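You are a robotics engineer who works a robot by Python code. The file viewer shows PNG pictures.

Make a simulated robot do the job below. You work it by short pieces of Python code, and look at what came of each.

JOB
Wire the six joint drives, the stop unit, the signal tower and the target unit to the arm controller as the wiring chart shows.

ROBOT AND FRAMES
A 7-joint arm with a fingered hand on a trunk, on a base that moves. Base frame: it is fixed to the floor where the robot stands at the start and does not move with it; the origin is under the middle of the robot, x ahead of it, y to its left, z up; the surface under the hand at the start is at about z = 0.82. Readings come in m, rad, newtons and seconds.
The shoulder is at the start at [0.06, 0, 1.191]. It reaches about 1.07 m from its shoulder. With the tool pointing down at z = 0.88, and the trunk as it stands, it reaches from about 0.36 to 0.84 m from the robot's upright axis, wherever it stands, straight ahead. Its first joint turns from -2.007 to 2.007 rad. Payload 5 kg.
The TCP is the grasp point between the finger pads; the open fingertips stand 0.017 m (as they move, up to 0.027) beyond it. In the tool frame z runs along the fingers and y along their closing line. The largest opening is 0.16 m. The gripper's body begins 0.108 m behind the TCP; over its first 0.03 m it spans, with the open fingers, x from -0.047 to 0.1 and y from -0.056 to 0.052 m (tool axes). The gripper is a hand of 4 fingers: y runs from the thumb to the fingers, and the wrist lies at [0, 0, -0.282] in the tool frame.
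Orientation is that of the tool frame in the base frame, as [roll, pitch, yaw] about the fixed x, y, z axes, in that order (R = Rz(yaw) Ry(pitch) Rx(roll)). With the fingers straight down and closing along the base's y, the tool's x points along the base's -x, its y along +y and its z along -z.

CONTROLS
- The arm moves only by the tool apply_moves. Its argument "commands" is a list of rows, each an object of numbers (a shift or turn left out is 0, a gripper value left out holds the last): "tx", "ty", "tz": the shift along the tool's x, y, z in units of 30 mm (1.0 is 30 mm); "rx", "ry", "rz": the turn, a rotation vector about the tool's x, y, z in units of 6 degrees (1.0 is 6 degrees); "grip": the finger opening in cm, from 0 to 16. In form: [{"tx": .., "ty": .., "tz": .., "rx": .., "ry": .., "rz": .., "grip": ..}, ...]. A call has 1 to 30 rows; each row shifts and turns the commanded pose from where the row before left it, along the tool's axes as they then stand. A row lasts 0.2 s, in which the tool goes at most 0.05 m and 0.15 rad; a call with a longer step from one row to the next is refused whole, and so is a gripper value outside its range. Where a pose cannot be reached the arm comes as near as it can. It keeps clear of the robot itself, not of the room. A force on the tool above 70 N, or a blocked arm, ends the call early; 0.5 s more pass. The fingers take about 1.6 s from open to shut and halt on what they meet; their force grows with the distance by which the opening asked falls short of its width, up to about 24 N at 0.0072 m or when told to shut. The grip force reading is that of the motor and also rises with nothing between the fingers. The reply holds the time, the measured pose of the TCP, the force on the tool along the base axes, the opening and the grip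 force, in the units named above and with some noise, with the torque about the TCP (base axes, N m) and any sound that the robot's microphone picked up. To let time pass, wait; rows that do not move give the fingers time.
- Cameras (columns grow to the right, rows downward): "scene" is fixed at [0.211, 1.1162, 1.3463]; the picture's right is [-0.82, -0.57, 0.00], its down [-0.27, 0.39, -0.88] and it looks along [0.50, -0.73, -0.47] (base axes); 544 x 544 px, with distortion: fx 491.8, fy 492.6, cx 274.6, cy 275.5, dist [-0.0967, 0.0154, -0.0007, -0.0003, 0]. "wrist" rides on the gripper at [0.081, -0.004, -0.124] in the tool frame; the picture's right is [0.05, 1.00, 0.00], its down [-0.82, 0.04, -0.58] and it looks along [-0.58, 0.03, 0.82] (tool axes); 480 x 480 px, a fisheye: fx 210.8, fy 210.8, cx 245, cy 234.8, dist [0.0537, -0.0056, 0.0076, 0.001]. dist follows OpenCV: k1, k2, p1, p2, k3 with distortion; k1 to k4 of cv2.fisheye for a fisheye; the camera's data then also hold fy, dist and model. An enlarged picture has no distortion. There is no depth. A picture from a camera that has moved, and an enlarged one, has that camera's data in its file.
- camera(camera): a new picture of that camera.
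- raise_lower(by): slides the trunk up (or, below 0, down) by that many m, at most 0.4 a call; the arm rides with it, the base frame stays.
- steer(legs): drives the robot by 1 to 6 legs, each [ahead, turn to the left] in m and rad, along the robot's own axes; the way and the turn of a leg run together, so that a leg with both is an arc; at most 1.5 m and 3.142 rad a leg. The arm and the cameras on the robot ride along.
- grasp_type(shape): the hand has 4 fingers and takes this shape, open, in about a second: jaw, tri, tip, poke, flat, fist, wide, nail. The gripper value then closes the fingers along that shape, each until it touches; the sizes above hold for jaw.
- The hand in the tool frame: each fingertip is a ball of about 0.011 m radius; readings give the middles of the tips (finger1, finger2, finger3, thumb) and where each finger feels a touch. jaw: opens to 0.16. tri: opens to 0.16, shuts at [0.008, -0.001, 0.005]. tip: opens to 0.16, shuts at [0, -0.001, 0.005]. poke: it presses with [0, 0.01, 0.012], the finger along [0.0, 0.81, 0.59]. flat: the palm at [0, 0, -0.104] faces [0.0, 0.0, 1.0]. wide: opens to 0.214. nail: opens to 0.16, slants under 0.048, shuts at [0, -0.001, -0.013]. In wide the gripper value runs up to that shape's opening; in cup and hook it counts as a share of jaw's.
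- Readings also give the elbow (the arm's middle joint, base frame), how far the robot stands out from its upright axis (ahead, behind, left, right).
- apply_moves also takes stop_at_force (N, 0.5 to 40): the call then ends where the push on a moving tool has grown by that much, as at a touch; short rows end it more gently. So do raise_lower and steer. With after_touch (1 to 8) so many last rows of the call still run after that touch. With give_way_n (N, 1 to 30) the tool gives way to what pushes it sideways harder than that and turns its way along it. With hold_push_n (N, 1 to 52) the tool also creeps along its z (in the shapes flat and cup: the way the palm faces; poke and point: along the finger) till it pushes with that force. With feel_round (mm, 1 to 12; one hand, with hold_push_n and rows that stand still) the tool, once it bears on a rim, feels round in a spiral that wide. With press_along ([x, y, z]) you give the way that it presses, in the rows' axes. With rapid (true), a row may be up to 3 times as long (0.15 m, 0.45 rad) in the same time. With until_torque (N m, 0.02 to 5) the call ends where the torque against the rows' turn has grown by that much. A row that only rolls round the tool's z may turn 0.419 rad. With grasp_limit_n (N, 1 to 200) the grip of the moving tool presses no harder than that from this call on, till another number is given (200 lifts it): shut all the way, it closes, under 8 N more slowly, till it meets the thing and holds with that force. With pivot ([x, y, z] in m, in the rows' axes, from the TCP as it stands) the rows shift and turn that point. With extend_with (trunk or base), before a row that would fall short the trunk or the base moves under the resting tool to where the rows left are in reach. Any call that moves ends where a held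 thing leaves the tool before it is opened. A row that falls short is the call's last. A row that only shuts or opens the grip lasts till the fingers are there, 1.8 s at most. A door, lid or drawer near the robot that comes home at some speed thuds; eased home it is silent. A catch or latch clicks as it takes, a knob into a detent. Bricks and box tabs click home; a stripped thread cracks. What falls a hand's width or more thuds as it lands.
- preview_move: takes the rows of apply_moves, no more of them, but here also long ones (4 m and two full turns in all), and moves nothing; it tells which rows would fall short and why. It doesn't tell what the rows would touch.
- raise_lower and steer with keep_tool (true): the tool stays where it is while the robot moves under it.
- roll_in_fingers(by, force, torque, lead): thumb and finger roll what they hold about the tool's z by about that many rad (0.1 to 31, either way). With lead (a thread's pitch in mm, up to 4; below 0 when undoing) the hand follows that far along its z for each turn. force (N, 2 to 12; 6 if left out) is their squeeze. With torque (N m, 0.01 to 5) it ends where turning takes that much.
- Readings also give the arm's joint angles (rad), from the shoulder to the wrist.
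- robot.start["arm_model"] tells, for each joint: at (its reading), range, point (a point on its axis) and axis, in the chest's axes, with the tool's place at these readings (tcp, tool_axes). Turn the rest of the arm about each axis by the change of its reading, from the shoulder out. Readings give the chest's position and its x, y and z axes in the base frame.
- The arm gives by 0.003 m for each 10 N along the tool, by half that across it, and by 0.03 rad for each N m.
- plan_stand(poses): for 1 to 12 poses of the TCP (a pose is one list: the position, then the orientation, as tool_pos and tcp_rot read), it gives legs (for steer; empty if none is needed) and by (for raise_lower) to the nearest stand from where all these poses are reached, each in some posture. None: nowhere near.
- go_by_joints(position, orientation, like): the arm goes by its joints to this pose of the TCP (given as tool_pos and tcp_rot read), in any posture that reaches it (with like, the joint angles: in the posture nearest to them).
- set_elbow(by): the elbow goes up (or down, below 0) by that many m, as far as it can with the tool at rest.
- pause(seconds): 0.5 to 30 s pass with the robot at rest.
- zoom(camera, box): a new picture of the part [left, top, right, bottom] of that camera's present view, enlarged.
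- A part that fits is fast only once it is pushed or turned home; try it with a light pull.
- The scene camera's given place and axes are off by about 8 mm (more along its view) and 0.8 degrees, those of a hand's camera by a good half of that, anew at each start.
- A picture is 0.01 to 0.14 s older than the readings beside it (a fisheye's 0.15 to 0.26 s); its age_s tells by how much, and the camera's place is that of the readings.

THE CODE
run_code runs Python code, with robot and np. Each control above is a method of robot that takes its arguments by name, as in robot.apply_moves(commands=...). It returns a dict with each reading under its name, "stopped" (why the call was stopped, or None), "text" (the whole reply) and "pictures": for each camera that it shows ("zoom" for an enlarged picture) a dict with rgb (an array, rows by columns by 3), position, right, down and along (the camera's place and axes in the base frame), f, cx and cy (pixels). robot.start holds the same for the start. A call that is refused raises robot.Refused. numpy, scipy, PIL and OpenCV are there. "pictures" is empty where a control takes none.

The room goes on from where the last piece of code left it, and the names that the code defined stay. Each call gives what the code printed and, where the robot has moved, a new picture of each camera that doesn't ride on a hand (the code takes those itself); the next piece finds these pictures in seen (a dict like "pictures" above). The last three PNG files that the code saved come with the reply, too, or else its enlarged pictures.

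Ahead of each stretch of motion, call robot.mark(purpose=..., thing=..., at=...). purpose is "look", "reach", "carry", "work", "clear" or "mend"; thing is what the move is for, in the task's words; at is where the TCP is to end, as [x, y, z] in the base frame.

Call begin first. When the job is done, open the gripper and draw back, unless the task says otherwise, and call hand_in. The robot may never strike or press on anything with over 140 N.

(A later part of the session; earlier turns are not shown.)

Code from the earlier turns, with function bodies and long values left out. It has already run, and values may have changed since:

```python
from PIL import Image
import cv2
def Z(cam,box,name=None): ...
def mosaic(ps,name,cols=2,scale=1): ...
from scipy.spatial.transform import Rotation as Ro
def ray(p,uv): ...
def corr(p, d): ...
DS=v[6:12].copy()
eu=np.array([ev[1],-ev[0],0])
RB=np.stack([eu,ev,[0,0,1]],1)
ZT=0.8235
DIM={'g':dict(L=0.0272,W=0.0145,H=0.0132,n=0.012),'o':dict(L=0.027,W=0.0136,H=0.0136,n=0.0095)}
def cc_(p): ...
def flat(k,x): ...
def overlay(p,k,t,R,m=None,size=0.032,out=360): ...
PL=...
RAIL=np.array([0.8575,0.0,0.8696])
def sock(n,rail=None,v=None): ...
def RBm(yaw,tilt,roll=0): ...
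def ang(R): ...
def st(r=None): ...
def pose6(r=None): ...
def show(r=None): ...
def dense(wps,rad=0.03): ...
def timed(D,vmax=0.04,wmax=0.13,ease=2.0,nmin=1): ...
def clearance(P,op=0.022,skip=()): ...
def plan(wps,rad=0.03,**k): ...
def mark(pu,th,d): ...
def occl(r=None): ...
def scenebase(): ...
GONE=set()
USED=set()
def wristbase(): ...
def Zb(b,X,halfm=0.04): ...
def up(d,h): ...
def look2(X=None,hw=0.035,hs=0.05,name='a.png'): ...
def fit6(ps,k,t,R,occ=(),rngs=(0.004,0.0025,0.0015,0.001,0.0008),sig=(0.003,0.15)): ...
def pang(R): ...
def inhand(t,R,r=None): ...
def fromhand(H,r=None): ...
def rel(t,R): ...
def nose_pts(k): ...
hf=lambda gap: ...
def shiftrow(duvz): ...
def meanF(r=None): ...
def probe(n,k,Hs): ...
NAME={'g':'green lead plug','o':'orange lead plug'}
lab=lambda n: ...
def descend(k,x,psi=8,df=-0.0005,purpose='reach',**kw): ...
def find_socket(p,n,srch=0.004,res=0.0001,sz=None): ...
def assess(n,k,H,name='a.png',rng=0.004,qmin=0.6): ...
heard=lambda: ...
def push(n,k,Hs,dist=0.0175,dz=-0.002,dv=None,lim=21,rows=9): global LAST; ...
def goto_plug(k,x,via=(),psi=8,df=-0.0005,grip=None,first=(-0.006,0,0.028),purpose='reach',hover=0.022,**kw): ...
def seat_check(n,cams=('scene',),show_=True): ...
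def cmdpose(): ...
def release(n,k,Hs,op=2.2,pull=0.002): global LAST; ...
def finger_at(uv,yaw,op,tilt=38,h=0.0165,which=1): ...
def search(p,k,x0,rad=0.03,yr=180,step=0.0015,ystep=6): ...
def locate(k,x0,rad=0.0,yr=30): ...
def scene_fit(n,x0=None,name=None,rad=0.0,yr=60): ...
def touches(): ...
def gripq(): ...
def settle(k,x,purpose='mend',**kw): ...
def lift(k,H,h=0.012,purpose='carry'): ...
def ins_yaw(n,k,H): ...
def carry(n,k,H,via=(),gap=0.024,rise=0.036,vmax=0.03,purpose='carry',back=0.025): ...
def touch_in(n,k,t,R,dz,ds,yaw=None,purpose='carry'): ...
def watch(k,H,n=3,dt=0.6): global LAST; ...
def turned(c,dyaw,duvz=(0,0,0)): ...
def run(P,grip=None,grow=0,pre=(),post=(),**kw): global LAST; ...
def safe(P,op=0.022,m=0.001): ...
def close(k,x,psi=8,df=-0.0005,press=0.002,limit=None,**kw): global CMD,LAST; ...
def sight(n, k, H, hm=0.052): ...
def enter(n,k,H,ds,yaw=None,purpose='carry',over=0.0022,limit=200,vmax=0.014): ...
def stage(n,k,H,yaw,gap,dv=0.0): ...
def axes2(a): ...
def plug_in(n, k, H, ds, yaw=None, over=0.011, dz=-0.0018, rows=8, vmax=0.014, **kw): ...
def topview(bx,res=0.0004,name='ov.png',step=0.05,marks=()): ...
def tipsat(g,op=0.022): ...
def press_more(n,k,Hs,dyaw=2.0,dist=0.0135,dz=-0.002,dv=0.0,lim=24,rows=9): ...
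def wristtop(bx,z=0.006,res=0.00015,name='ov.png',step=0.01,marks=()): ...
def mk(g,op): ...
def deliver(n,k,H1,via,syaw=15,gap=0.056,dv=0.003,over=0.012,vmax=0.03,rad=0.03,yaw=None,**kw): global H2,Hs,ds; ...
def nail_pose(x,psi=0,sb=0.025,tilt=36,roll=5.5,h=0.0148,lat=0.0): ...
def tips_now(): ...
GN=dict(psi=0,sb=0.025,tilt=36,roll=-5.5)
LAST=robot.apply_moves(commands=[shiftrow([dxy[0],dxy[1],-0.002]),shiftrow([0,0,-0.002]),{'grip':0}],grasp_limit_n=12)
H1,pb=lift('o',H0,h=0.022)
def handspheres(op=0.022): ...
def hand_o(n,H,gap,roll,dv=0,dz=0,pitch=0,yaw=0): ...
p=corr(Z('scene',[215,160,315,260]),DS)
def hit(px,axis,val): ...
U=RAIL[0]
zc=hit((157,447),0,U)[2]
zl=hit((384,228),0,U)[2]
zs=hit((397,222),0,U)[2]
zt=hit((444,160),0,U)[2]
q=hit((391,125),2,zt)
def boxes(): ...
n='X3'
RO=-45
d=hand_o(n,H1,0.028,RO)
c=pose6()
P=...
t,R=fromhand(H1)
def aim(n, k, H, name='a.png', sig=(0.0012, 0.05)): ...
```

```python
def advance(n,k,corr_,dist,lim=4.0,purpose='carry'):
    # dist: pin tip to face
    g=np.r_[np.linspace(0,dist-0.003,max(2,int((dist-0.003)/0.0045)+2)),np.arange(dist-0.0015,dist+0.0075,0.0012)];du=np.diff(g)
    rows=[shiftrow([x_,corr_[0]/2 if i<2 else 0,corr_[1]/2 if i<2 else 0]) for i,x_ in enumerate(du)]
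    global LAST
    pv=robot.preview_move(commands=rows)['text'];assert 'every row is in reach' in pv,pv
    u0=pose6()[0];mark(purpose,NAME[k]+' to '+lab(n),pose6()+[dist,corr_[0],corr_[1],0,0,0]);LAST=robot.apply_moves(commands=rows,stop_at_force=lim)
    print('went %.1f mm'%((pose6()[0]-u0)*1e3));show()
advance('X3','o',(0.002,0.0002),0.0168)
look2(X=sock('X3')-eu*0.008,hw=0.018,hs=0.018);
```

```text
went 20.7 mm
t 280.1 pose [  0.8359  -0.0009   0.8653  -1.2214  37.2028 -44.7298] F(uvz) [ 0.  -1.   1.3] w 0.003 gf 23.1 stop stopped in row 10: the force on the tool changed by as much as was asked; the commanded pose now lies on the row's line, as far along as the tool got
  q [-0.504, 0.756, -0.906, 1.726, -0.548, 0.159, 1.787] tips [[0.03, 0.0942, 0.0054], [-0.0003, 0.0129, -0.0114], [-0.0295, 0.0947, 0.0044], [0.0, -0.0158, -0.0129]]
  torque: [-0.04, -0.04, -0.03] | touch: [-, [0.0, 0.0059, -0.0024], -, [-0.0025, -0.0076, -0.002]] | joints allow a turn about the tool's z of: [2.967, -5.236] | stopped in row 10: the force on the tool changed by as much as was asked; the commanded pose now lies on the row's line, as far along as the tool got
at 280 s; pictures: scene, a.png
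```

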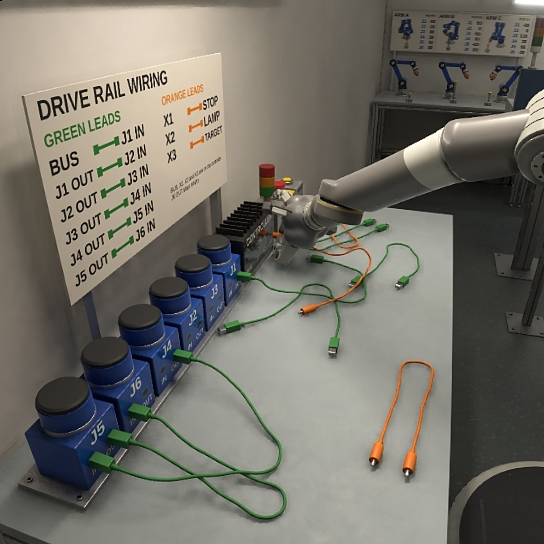

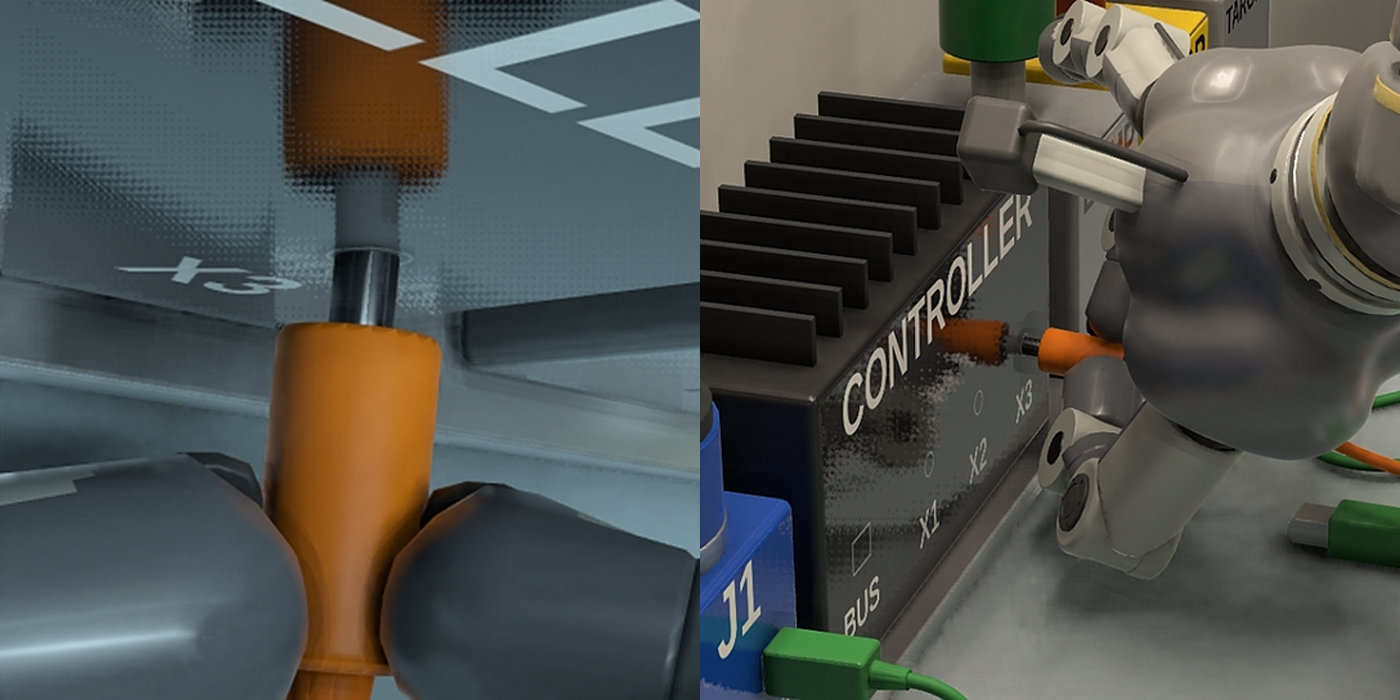

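```python
def push_o(n,dist=0.013,lim=20,rows=9,lat=(0,0),comp=0.001):
    global LAST
    zt=RB.T@st()[1][:,2];zt[0]=0;zt/=np.linalg.norm(zt);F=meanF();g=np.clip(F*0.0003,-0.0006,0.0006);g[0]=0;g+=np.r_[0,lat]
    R_=[shiftrow(np.array([dist/rows,0,0])+(g/2 if i<2 else 0)+zt*comp/rows) for i in range(rows)]
    mark('work',NAME['o']+' into '+lab(n),pose6()+[0.0065,0,0,0,0,0]);u0=pose6()[0]
    LAST=robot.apply_moves(commands=R_+[{'tx':0}],stop_at_force=lim);print('went %.1f'%((pose6()[0]-u0)*1e3),'F',meanF().round(1));show()
    look2(X=sock(n)-eu*0.008,hw=0.018,hs=0.018)
push_o('X3')
```

```text
went 7.5 F [-10.9  -1.2   1.9]
t 282.2 pose [  0.8434  -0.0013   0.8645  -1.1045  36.8155 -44.7   ] F(uvz) [-10.9  -1.2   1.9] w 0.0029 gf 24.1 stop None
  q [-0.478, 0.763, -0.88, 1.693, -0.546, 0.182, 1.772] tips [[0.03, 0.0942, 0.0054], [-0.0003, 0.0129, -0.0114], [-0.03, 0.0937, 0.0053], [0.0, -0.0158, -0.0129]]
  torque: [-0.01, -0.03, -0.04] | touch: [-, [-0.0007, 0.0062, -0.0014], -, [-0.0019, -0.0082, -0.0014]] | joints allow a turn about the tool's z of: [2.793, -5.236] | heard: snap
at 282 s; pictures: scene, a.png
```

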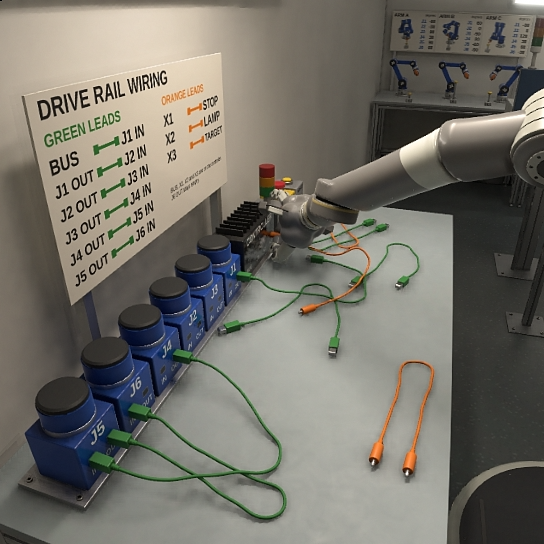

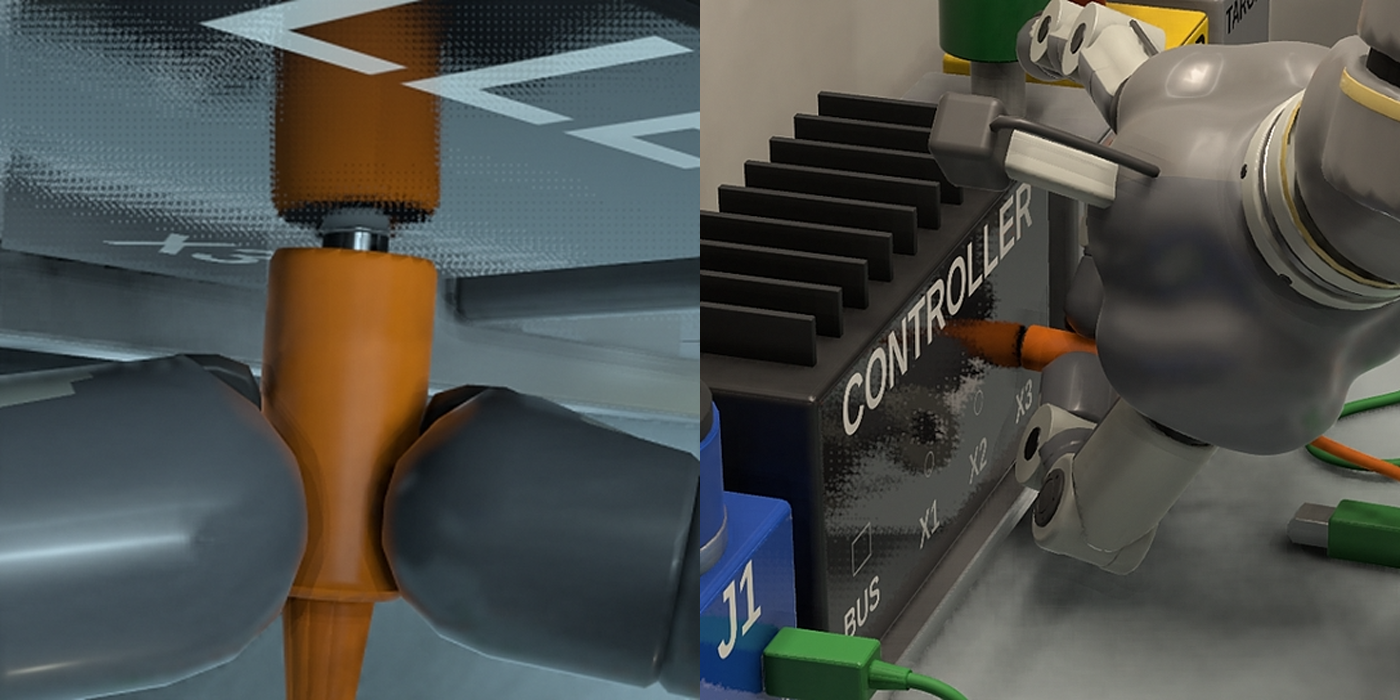

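```python
def release_o(n,op=2.0,pull=0.0018):
    global LAST
    F=meanF();b=F*np.array([0.00045,0.0002,0.0002]);b[0]-=pull
    mark('work',NAME['o']+', light pull',pose6())
    LAST=robot.apply_moves(commands=[shiftrow(b/2),shiftrow(b/2),{'tx':0},{'tx':0}]);print('pull F',meanF().round(1),heard(),touches())
    look2(X=sock(n)-eu*0.008,hw=0.018,hs=0.018,name='b.png')
    mark('clear',NAME['o'],pose6());LAST=robot.apply_moves(commands=[{'grip':op}]);USED.add(n);show()
release_o('X3');GONE.add('O1a')
topview((0.50,0.87,-0.34,0.40),res=0.0005)
Image.fromarray(wristbase()['rgb']).resize((960,960)).save('w.png')
```

```text
pull F [ 4.7 -3.   2.7] [] [None, [-0.0012, 0.0061, -0.0008], None, [-0.0016, -0.0064, -0.0009]]
t 285.4 pose [  0.8419  -0.0011   0.8641  -0.6906  36.7748 -44.891 ] F(uvz) [ 0.2 -0.4 -0.1] w 0.0205 gf 0.0 stop None
  q [-0.483, 0.761, -0.885, 1.698, -0.543, 0.175, 1.77] tips [[0.0299, 0.1222, -0.012], [0.0001, 0.0197, -0.0117], [-0.0304, 0.1241, -0.014], [0.0002, -0.0232, -0.014]]
  mean force: [0.23, -0.38, 0.35] | torque: [-0.02, 0.02, 0.02] | joints allow a turn about the tool's z of: [2.793, -5.236]
at 285 s; pictures: scene, b.png, ov.png, w.png
```

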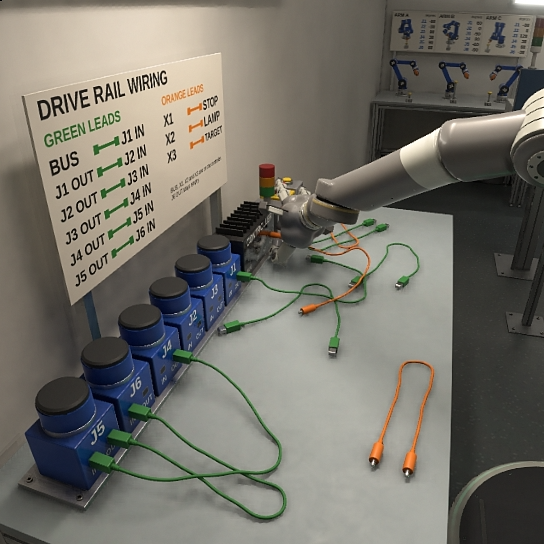

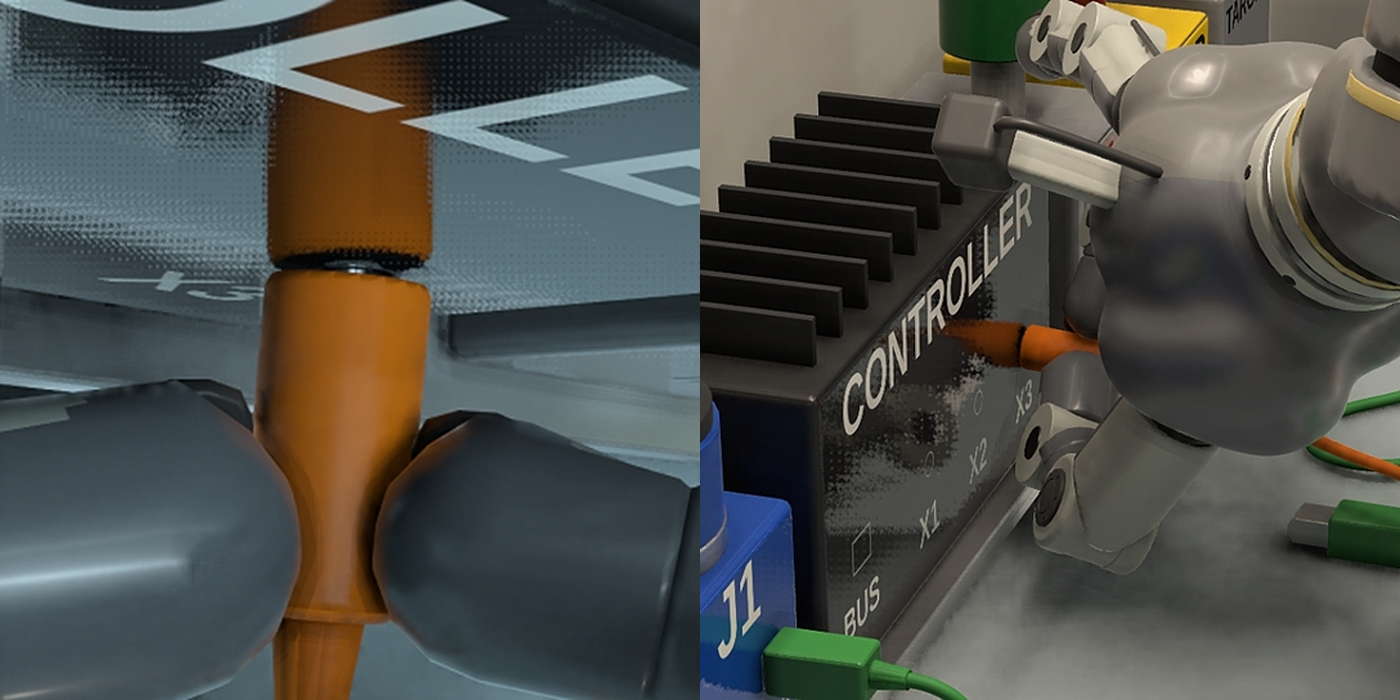

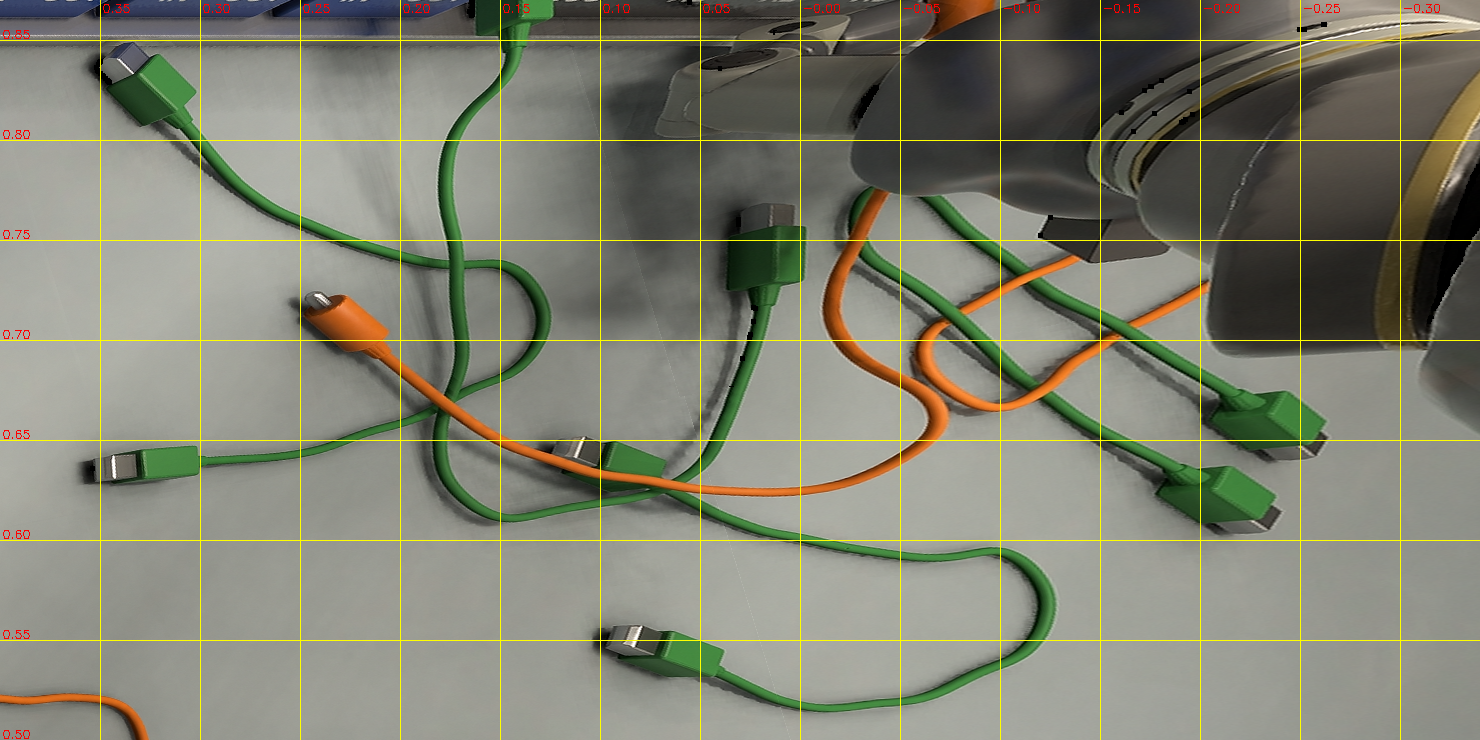

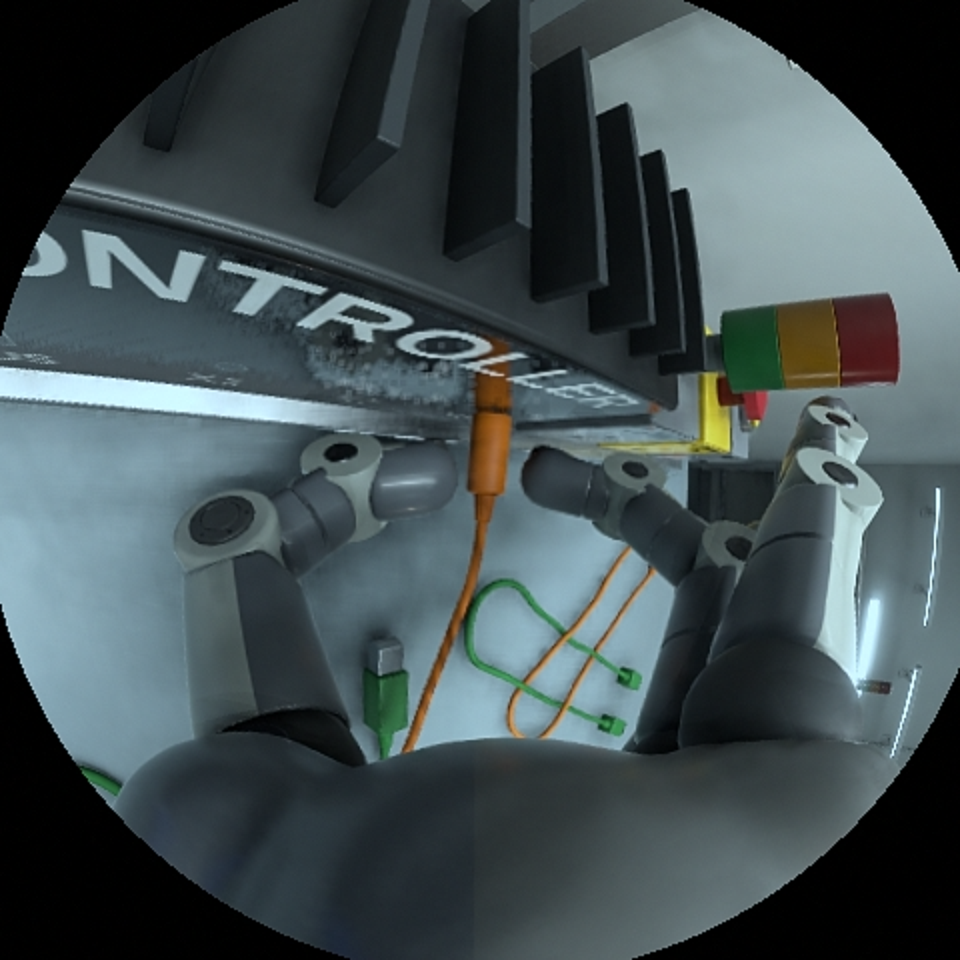

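```python
xb=np.array(PL['O3b']);ex,ey=axes2(xb[2]);th=xb[:2]-0.02*ex+0.022*ey
A0=finger_at(th,xb[2],0.05,tilt=36,h=0.018,which=3);hov=up(A0,0.035);c=pose6();zt=RB.T@st()[1][:,2];print(A0,zt)
P=safe(plan([c+np.r_[-zt*0.04,0,0,0],[0.775,-0.02,0.925,-12,36,-25],[0.745,-0.2,0.915,-52,36,-3],hov],rad=0.03),0.03)
mark('reach','orange lead plug',hov);run(P,grip=5.0,grow=7);show()
for q in('O3a','O3b'): PL[q],p=locate('o',PL[q],rad=0.006)
wristtop((0.68,0.86,-0.36,-0.18),res=0.0002,step=0.02,marks=mk(A0,0.05))
```

```text
[  0.7458  -0.2792   0.841  -62.7564  36.       0.    ] [ 0.5918 -0.5725 -0.5675]
rows 15 {'table': 0.0051, 'plate': 0.0177, 'ctl': 0.0191, 'tower': 0.02}
t 288.9 pose [  0.7437  -0.277    0.8758 -62.4288  35.9245  -0.0739] F(uvz) [-0.6  0.9  0. ] w 0.0499 gf 0.0 stop None
  q [0.236, 0.78, -0.634, 1.255, 0.003, 0.759, 1.789] tips [[0.0299, 0.1222, -0.012], [0.0, 0.0349, -0.0098], [-0.0304, 0.1241, -0.014], [-0.0001, -0.038, -0.0116]]
  torque: [-0.05, -0.04, -0.01] | joints allow a turn about the tool's z of: [1.92, -5.411]
search [  0.8112  -0.2764 -64.6404] 0.46
plug [  0.809   -0.2712 -63.8922] rms 1.14 n 60
search [  0.7705  -0.2933 -62.7564] 1.0
plug [  0.7702  -0.2926 -62.5104] rms 1.08 n 90
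at 289 s; pictures: scene, ov.png
```

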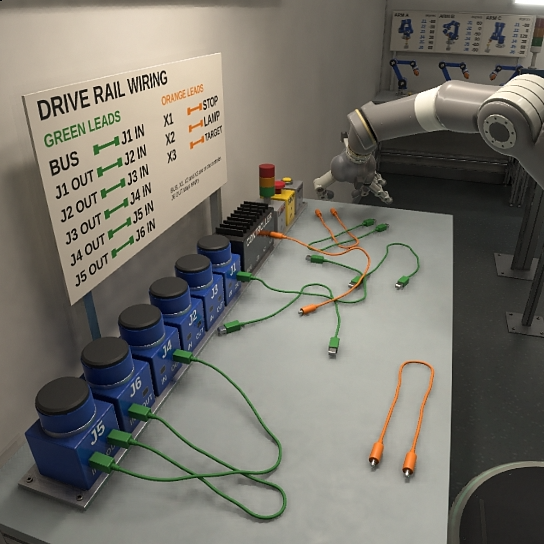

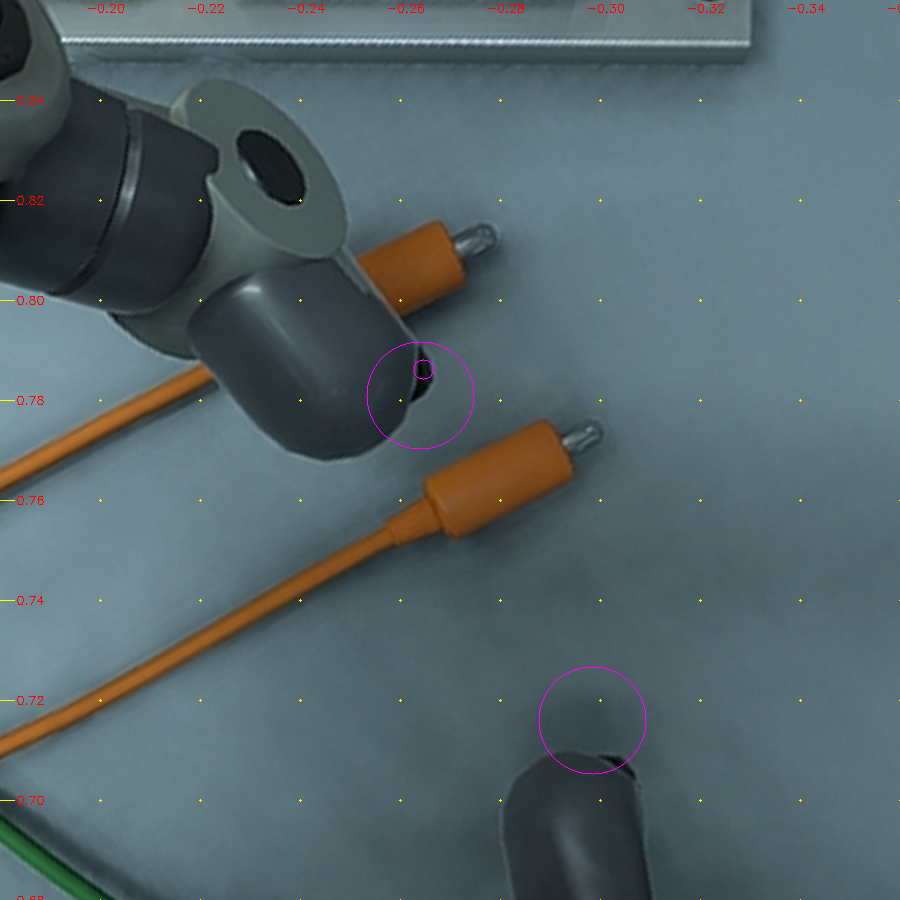

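```python
xb=np.array(PL['O3b']);ex,ey=axes2(xb[2])
A0=nail_pose(xb,sb=0.022,roll=-2.8,h=0.0225,lat=-0.0005);x2=np.r_[xb[:2]-ey*0.026,xb[2]-3];A1=nail_pose(x2,sb=0.023,roll=-4,h=0.0205,lat=-0.004)
P=safe(np.r_[plan([up(A0,0.015),A0],vmax=0.01,rad=0.008,ease=1),timed(dense([A0,A1]),vmax=0.006,ease=1)])
mark('reach','orange lead plug, parted from its twin',A1);run(P,grip=2.2,stop_at_force=4.0);show();print(tips_now())
xb,p=locate('o',x2,rad=0.008);rel(*flat('o',xb));g=nail_pose(xb,**GN);print(g-pose6())
look2(X=flat('o',xb)[0]-flat('o',xb)[1][:,0]*0.02,hw=0.07,hs=0.07);
```

```text
rows 12 {'table': 0.002}
t 292.6 pose [  0.7379  -0.2971   0.8322 -65.6622  36.0817  -3.9667] F(uvz) [-0.4 -0.3 -0.2] w 0.0225 gf 0.1 stop None
  q [0.225, 0.888, -0.686, 1.216, -0.009, 0.757, 1.857] tips [[0.0299, 0.1222, -0.012], [0.0006, 0.0209, -0.0119], [-0.0297, 0.1215, -0.0113], [0.0, -0.0246, -0.0148]]
  torque: [0.02, -0.01, 0.03] | joints allow a turn about the tool's z of: [1.745, -5.411]
[[ 0.6356 -0.3622  0.0485]
 [ 0.7168 -0.2995  0.0242]
 [ 0.6143 -0.3194  0.0129]
 [ 0.7574 -0.2787  0.023 ]]
search [  0.7437  -0.3021 -77.5104] 0.91
plug [  0.7454  -0.3034 -77.3398] rms 0.85 n 69
  finger [-10.1 -27.   17.2] thumb [-21.4  17.2  16. ] psi -11.7
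[  0.001    0.0099  -0.0071 -11.6776  -0.0817  -1.5333]
at 293 s; pictures: scene, a.png
```

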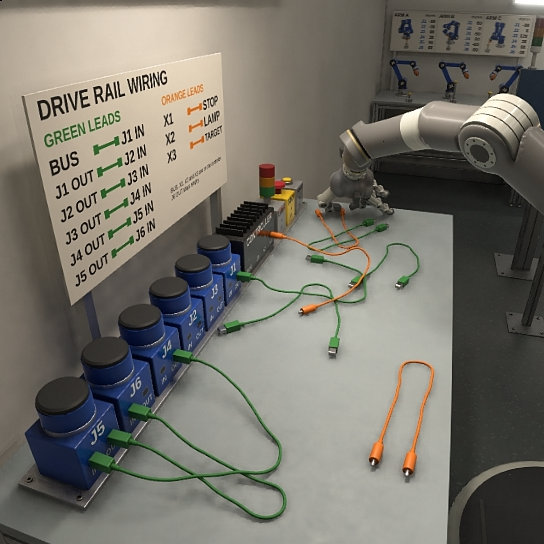

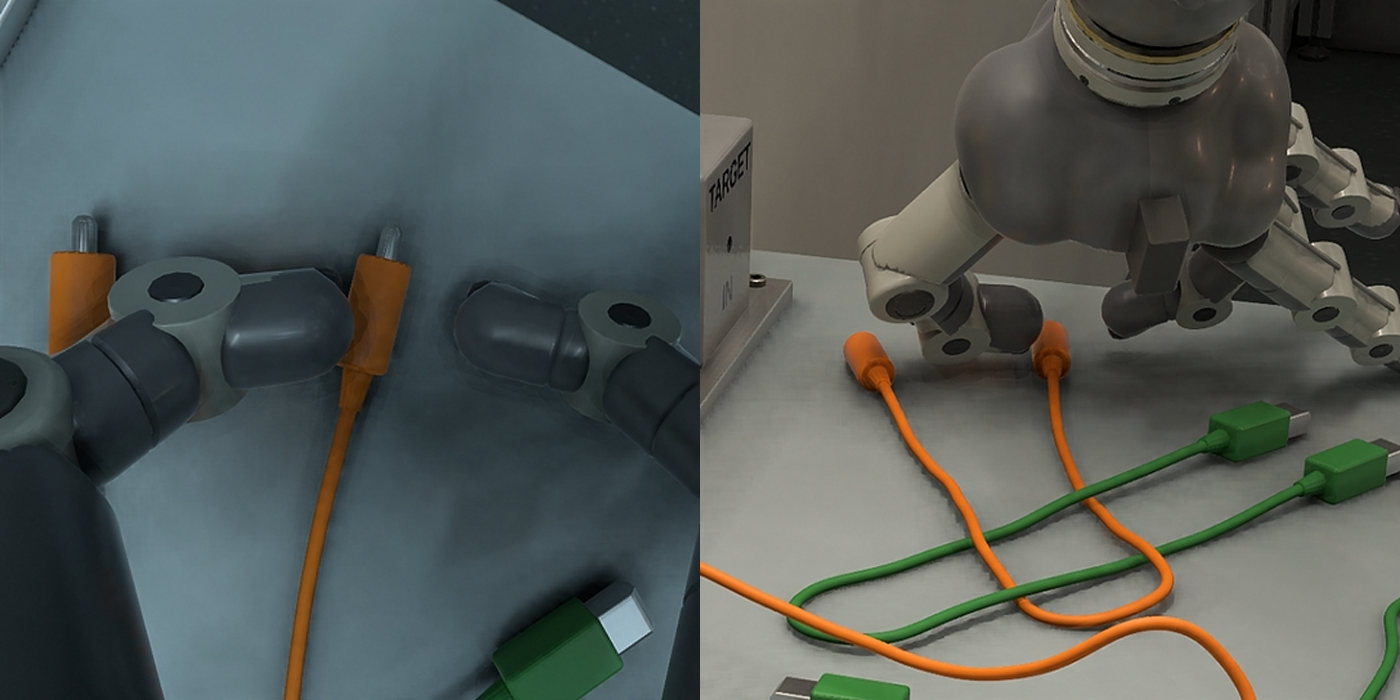

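```python
GN=dict(psi=0,sb=0.0255,tilt=36,roll=-5.3)
def nail_down(x,pre=(),purpose='reach',**kw):
    g=nail_pose(x,**kw);P=np.r_[plan(list(pre)+[up(g,0.005)],rad=0.008,vmax=0.008,ease=1),[up(g,h) for h in np.arange(0.0035,-0.0041,-0.0012)]]
    mark(purpose,NAME['o'],g);run(P,stop_at_force=3.0);print('dz %.1f'%((pose6()[2]-g[2])*1e3),touches(),tips_now()[[1,3],2])
    x,p=locate('o',x);rel(*flat('o',x));return x
def nail_close(x,press=0.0018,limit=12,**kw):
    global LAST
    g=nail_pose(x,**kw);c=pose6();dxy=g[:2]-c[:2];print('  xy error',(dxy*1e3).round(1));assert np.linalg.norm(dxy)<0.004 and abs(c[2]-g[2])<0.0035
    LAST=robot.apply_moves(commands=[shiftrow([dxy[0],dxy[1],-press]),{'grip':0}],grasp_limit_n=limit)
    x,p=locate('o',x);t,R=flat('o',x);rel(t,R);print('  w',LAST['gripper_width'],'gf',LAST['grip_force'],'F',meanF().round(1),touches());return x,inhand(t,R)
xb=nail_down(xb,**GN)
xb,H0=nail_close(xb,**GN)
H1,pb=lift('o',H0,h=0.022);print(touches());t,R=fromhand(H1)
look2(X=t-R[:,0]*0.02,hw=0.04,hs=0.05);
```

```text
dz 0.5 [None, None, [-0.0361, 0.1222, -0.0056], [-0.008, -0.0246, -0.0017]] [0.018  0.0156]
plug [  0.7449  -0.3029 -77.0291] rms 1.09 n 90
  finger [-25.3 -24.4  11. ] thumb [-27.1  21.1   8.6] psi 0.5
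  xy error [ 2.  -0.5]
plug [  0.7422  -0.3033 -75.9544] rms 0.93 n 57
  finger [-24.2 -12.2   9.3] thumb [-25.1  17.5   8.4] psi 1.5
  w 0.0059 gf 11.6 F [-4.6  1.3  6.4] [None, [0.0, 0.004, -0.0036], [-0.0348, 0.1159, -0.0013], [0.0007, -0.0094, -0.0037]]
  normals down: finger 43 thumb 32 w 0.0054 gf 5.2
  finger [-24.4 -11.8   9.3] thumb [-25.2  17.9   8.4] psi 1.6
[None, [-0.0011, 0.0043, -0.0045], None, [0.0001, -0.0097, -0.0046]]
at 298 s; pictures: scene, a.png
```

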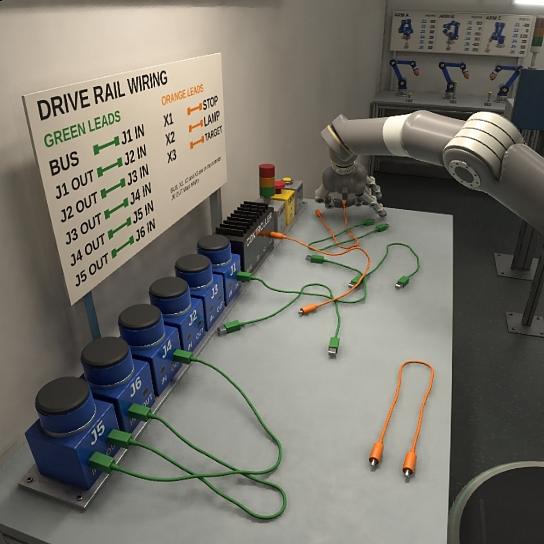

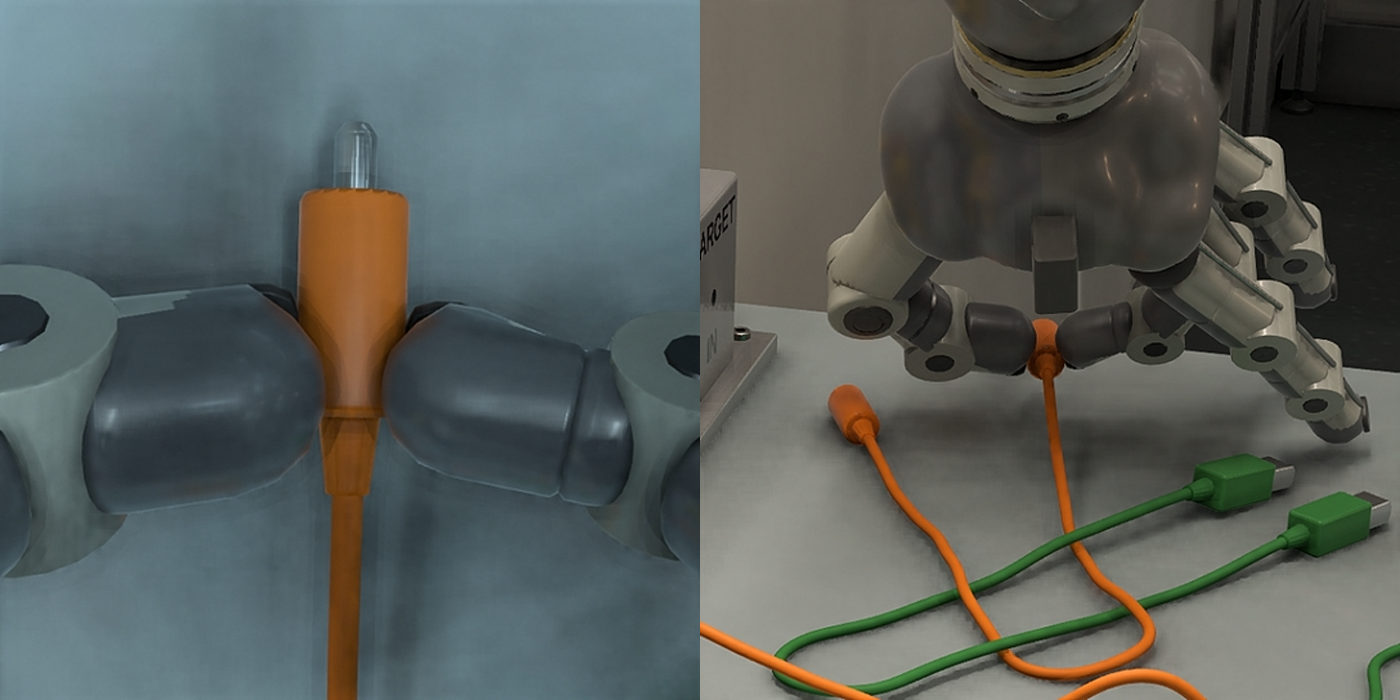

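```python
def carry_o(n,H,via,RO=-47,pitch=0,yaw=0,gap=0.028,rad=0.04,vmax=0.032):
    d=hand_o(n,H,gap,RO,pitch=pitch,yaw=yaw);e=hand_o(n,H,0,RO,pitch=pitch,yaw=yaw)
    print(d,'seat clearance',clearance([e],0.005),'i1',(RB.T@RBm(*e[3:])@np.array([0.03,0.094,0.0054])+e[:3]).round(4))
    P=safe(plan(list(via)+[up(d,0.04)+[-0.008,0.008,0,0,0,3],d],rad=rad,vmax=vmax,wmax=0.11),0.005)
    mark('carry','orange lead plug to '+lab(n),d);run(P,post=[{'tx':0}]*2,grasp_limit_n=200);show()
    assert touches()[1] is not None and touches()[3] is not None
    return aim(n,'o',H,sig=(np.array([0.0012,0.0012,0.0002]),0.04))
c=pose6()
H2,tip=carry_o('X2',H1,[c+[-0.005,0.02,0.09,8,0,0],[0.74,-0.10,0.975,-30,36,-18]],pitch=1.6,yaw=-1.1)
```

```text
[  0.8129   0.042    0.8647  -5.252   39.8544 -47.    ] seat clearance {'table': 0.0045, 'plate': 0.0113, 'ctl': 0.0117, 'fins': 0.0015} i1 [ 0.8624 -0.0138  0.9445]
rows 19 {'table': 0.0037}
t 302.1 pose [  0.811    0.0413   0.8653  -5.4122  39.9645 -46.7184] F(uvz) [-0.   0.2 -0.9] w 0.0018 gf 10.8 stop None
  q [-0.735, 0.833, -1.084, 1.824, -0.531, 0.159, 1.932] tips [[0.0299, 0.0937, 0.0055], [-0.0004, 0.0121, -0.0098], [-0.0304, 0.0939, 0.0046], [-0.0005, -0.0172, -0.0128]]
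  mean force: [0.37, 0.01, -0.08] | torque: [0.0, 0.04, 0.03] | touch: [-, [-0.0053, 0.0047, -0.0016], -, [-0.0049, -0.0081, -0.0011]] | joints allow a turn about the tool's z of: [2.793, -5.411]
socket [(0.86, array([0.4, 0.1, 0.1])), (0.83, array([-0.,  0., -0.]))] 
 tip [-19.6   2.7   5. ] moved [1.2 1.4 3. ] ang [  9.   12.4 -40.5] was [ -1.2   1.7 -40.7] sd [0.2 0.1 0.4] [2.9 1.4 0.6] [46, 51]
at 302 s; pictures: scene, a.png
```

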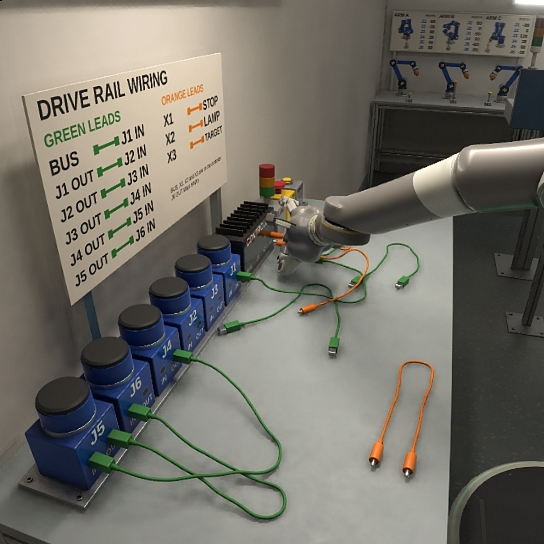

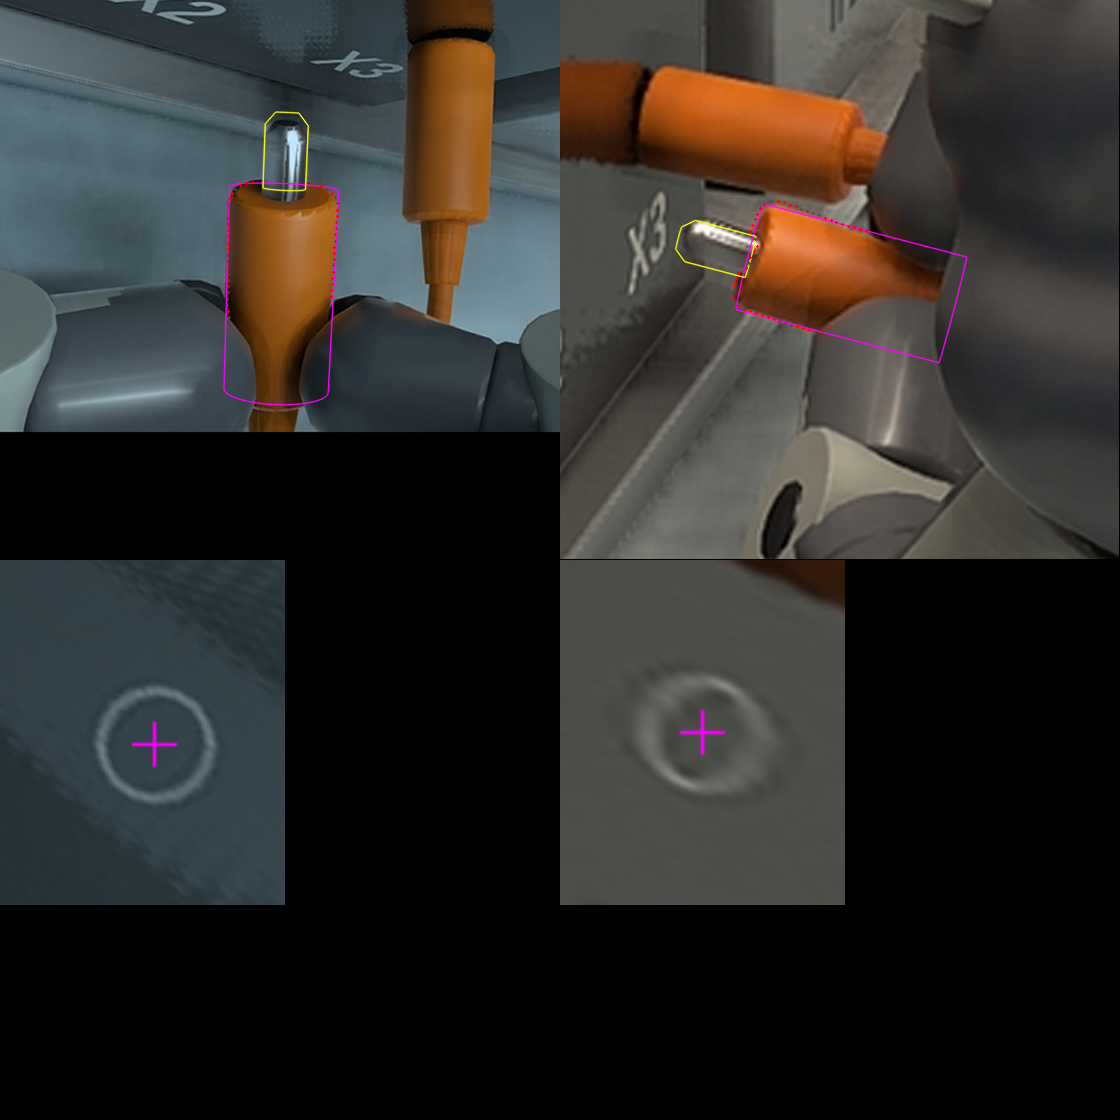

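```python
def tipped(H,deg,back=0.019):
    Rn=H[1]@Ro.from_euler('y',-deg,degrees=True).as_matrix();piv=H[0]-H[1][:,0]*back;return (piv+Rn[:,0]*back,Rn)
for dg in(17,25):
    H2,tip=aim('X2','o',tipped(H1,dg),sig=(np.array([0.002,0.002,0.001]),np.array([0.01,0.2,0.1])))
    print('   pitch in hand %.1f'%np.degrees(np.arcsin((H1[1].T@H2[1])[2,0])),(H1[1].T@(H2[0]-H1[0])*1e3).round(1))
```

```text
socket [(0.86, array([0.4, 0.1, 0.1])), (0.83, array([-0.,  0., -0.]))] 
 tip [-19.7   3.2   5.4] moved [ 1.9 -1.9 -0.8] ang [  9.8  13.2 -42.2] was [ 10.1  14.5 -42.3] sd [0.1 0.1 0.4] [0.6 1.3 0.5] [46, 51]
   pitch in hand 15.9 [ 1.1 -0.8  3.7]
socket [(0.86, array([0.4, 0.1, 0.1])), (0.83, array([-0.,  0., -0.]))] 
 tip [-23.5   7.4   8.7] moved [ 0.8 -1.8 -1.4] ang [ 28.5  26.1 -49. ] was [ 15.9  20.3 -44. ] sd [0.2 0.1 0.5] [0.6 3.  0.5] [46, 40]
   pitch in hand 37.3 [-1.  -0.4  5.8]
at 302 s; pictures: a.png
```

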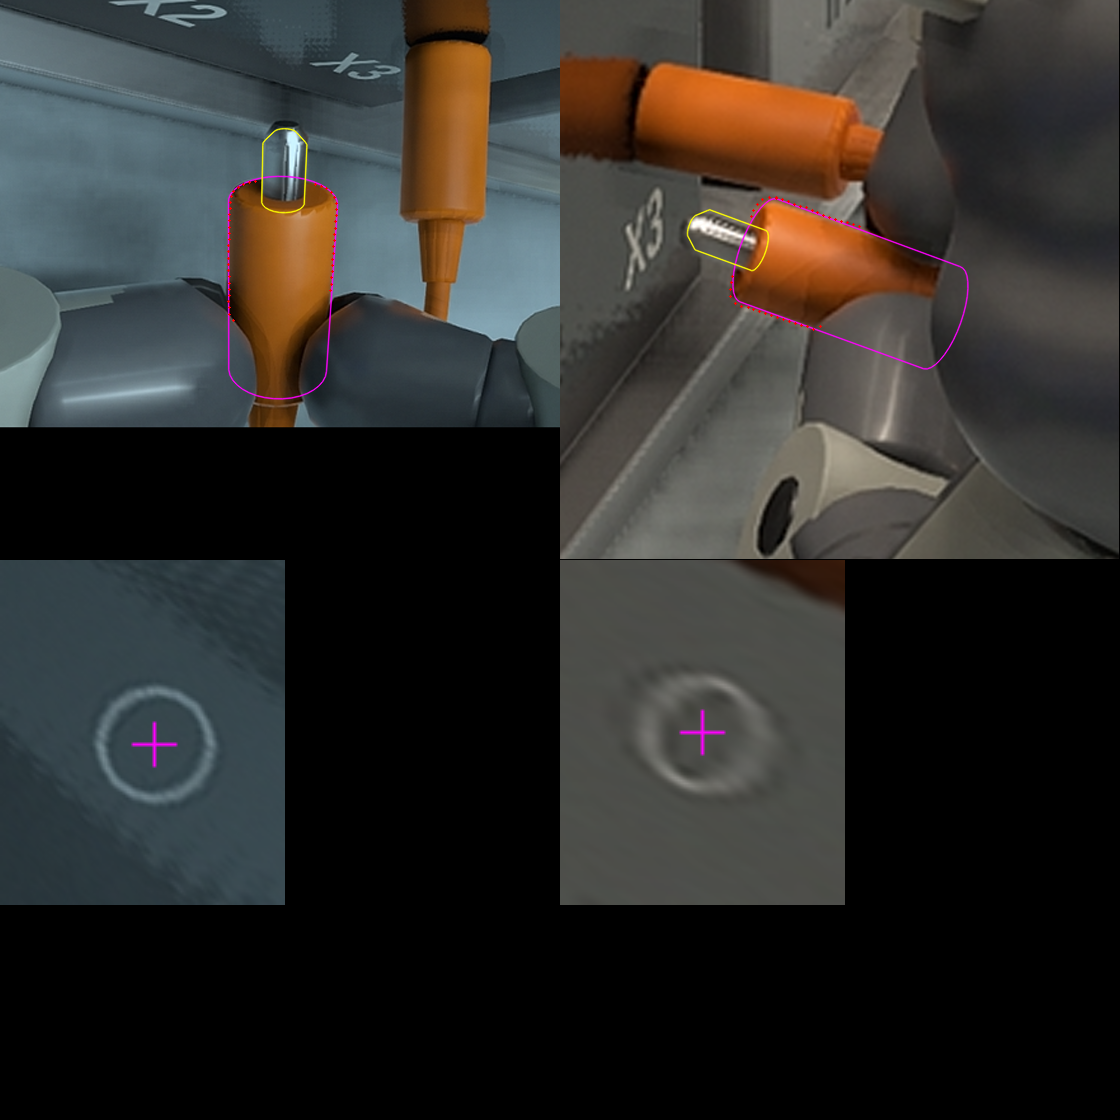

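```python
H2,tip=aim('X2','o',tipped(H1,17),sig=(np.array([0.002,0.002,0.001]),np.array([0.01,0.2,0.1])))
def hand_r(n,H,gap,rho,dv=0,dz=0,mis=0.0,pitch=0,yaw=0):
    # rho: roll of the closing line about the plug's axis (idle side up > 0); mis: lean that draws the idle finger back
    a=np.radians(rho);Rp=RB@Ro.from_euler('ZYX',[yaw-mis*np.cos(a)-np.degrees(RAIL[1]),-(pitch+mis*np.sin(a)),0],degrees=True).as_matrix()
    for i in range(3):
        y=RB.T@Rp@H[1].T[:,1];Rp=Rp@Ro.from_euler('x',-(rho-np.degrees(np.arctan2(y[2],-y[1]))),degrees=True).as_matrix()
    tp=sock(n)+RB@[0,dv,dz]-Rp[:,0]*gap;Rt=Rp@H[1].T;return np.r_[RB.T@(tp-Rt@H[0]),ang(Rt)]
def report(e):
    R=RB.T@RBm(*e[3:]);print(e.round(3),clearance([e],0.005),'i1',(R@np.array([0.03,0.094,0.0054])+e[:3]).round(4),'lens',(R@np.array([0.081,-0.004,-0.124])+e[:3]).round(3),'PIP',(R@np.array([0,-0.067,-0.037])+e[:3]-[0,0,ZT]).round(3))
report(hand_o('X3',H1,0,-45))
for rho in(48,51,54): report(hand_r('X2',H2,0,rho,mis=2.5))
```

```text
socket [(0.86, array([0.4, 0.1, 0.1])), (0.83, array([-0.,  0., -0.]))] 
 tip [-19.7   3.2   5.4] moved [ 1.9 -1.8 -0.8] ang [  9.8  13.2 -42.2] was [ 10.1  14.5 -42.3] sd [0.1 0.1 0.4] [0.6 1.3 0.5] [46, 51]
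[  0.841  -0.003   0.866  -2.347  37.387 -45.   ] {'table': 0.0083, 'plate': 0.0138, 'ctl': 0.0125, 'tower': 0.0062} i1 [ 0.8657 -0.0605  0.9422] lens [0.834 0.105 0.967] PIP [0.821 0.066 0.02 ]
[  0.839   0.043   0.866  -4.534  23.258 -47.911] {'table': 0.0084, 'plate': 0.0101, 'cyl': 0.0183, 'ctl': 0.0075, 'fins': -0.0031} i1 [ 0.8643 -0.0166  0.9402] lens [0.873 0.152 0.961] PIP [0.83  0.115 0.019]
[  0.839   0.044   0.866  -4.817  23.63  -50.901] {'table': 0.0044, 'plate': 0.0083, 'cyl': 0.0123, 'ctl': 0.0098, 'fins': -0.0005} i1 [ 0.8643 -0.0126  0.9432] lens [0.873 0.157 0.955] PIP [0.83  0.113 0.016]
[  0.839   0.044   0.866  -5.153  24.054 -53.89 ] {'table': 0.0004, 'plate': 0.0067, 'cyl': 0.0075, 'ctl': 0.0078, 'fins': 0.002} i1 [ 0.8643 -0.0084  0.946 ] lens [0.873 0.161 0.949] PIP [0.83  0.111 0.012]
at 302 s; pictures: a.png
```

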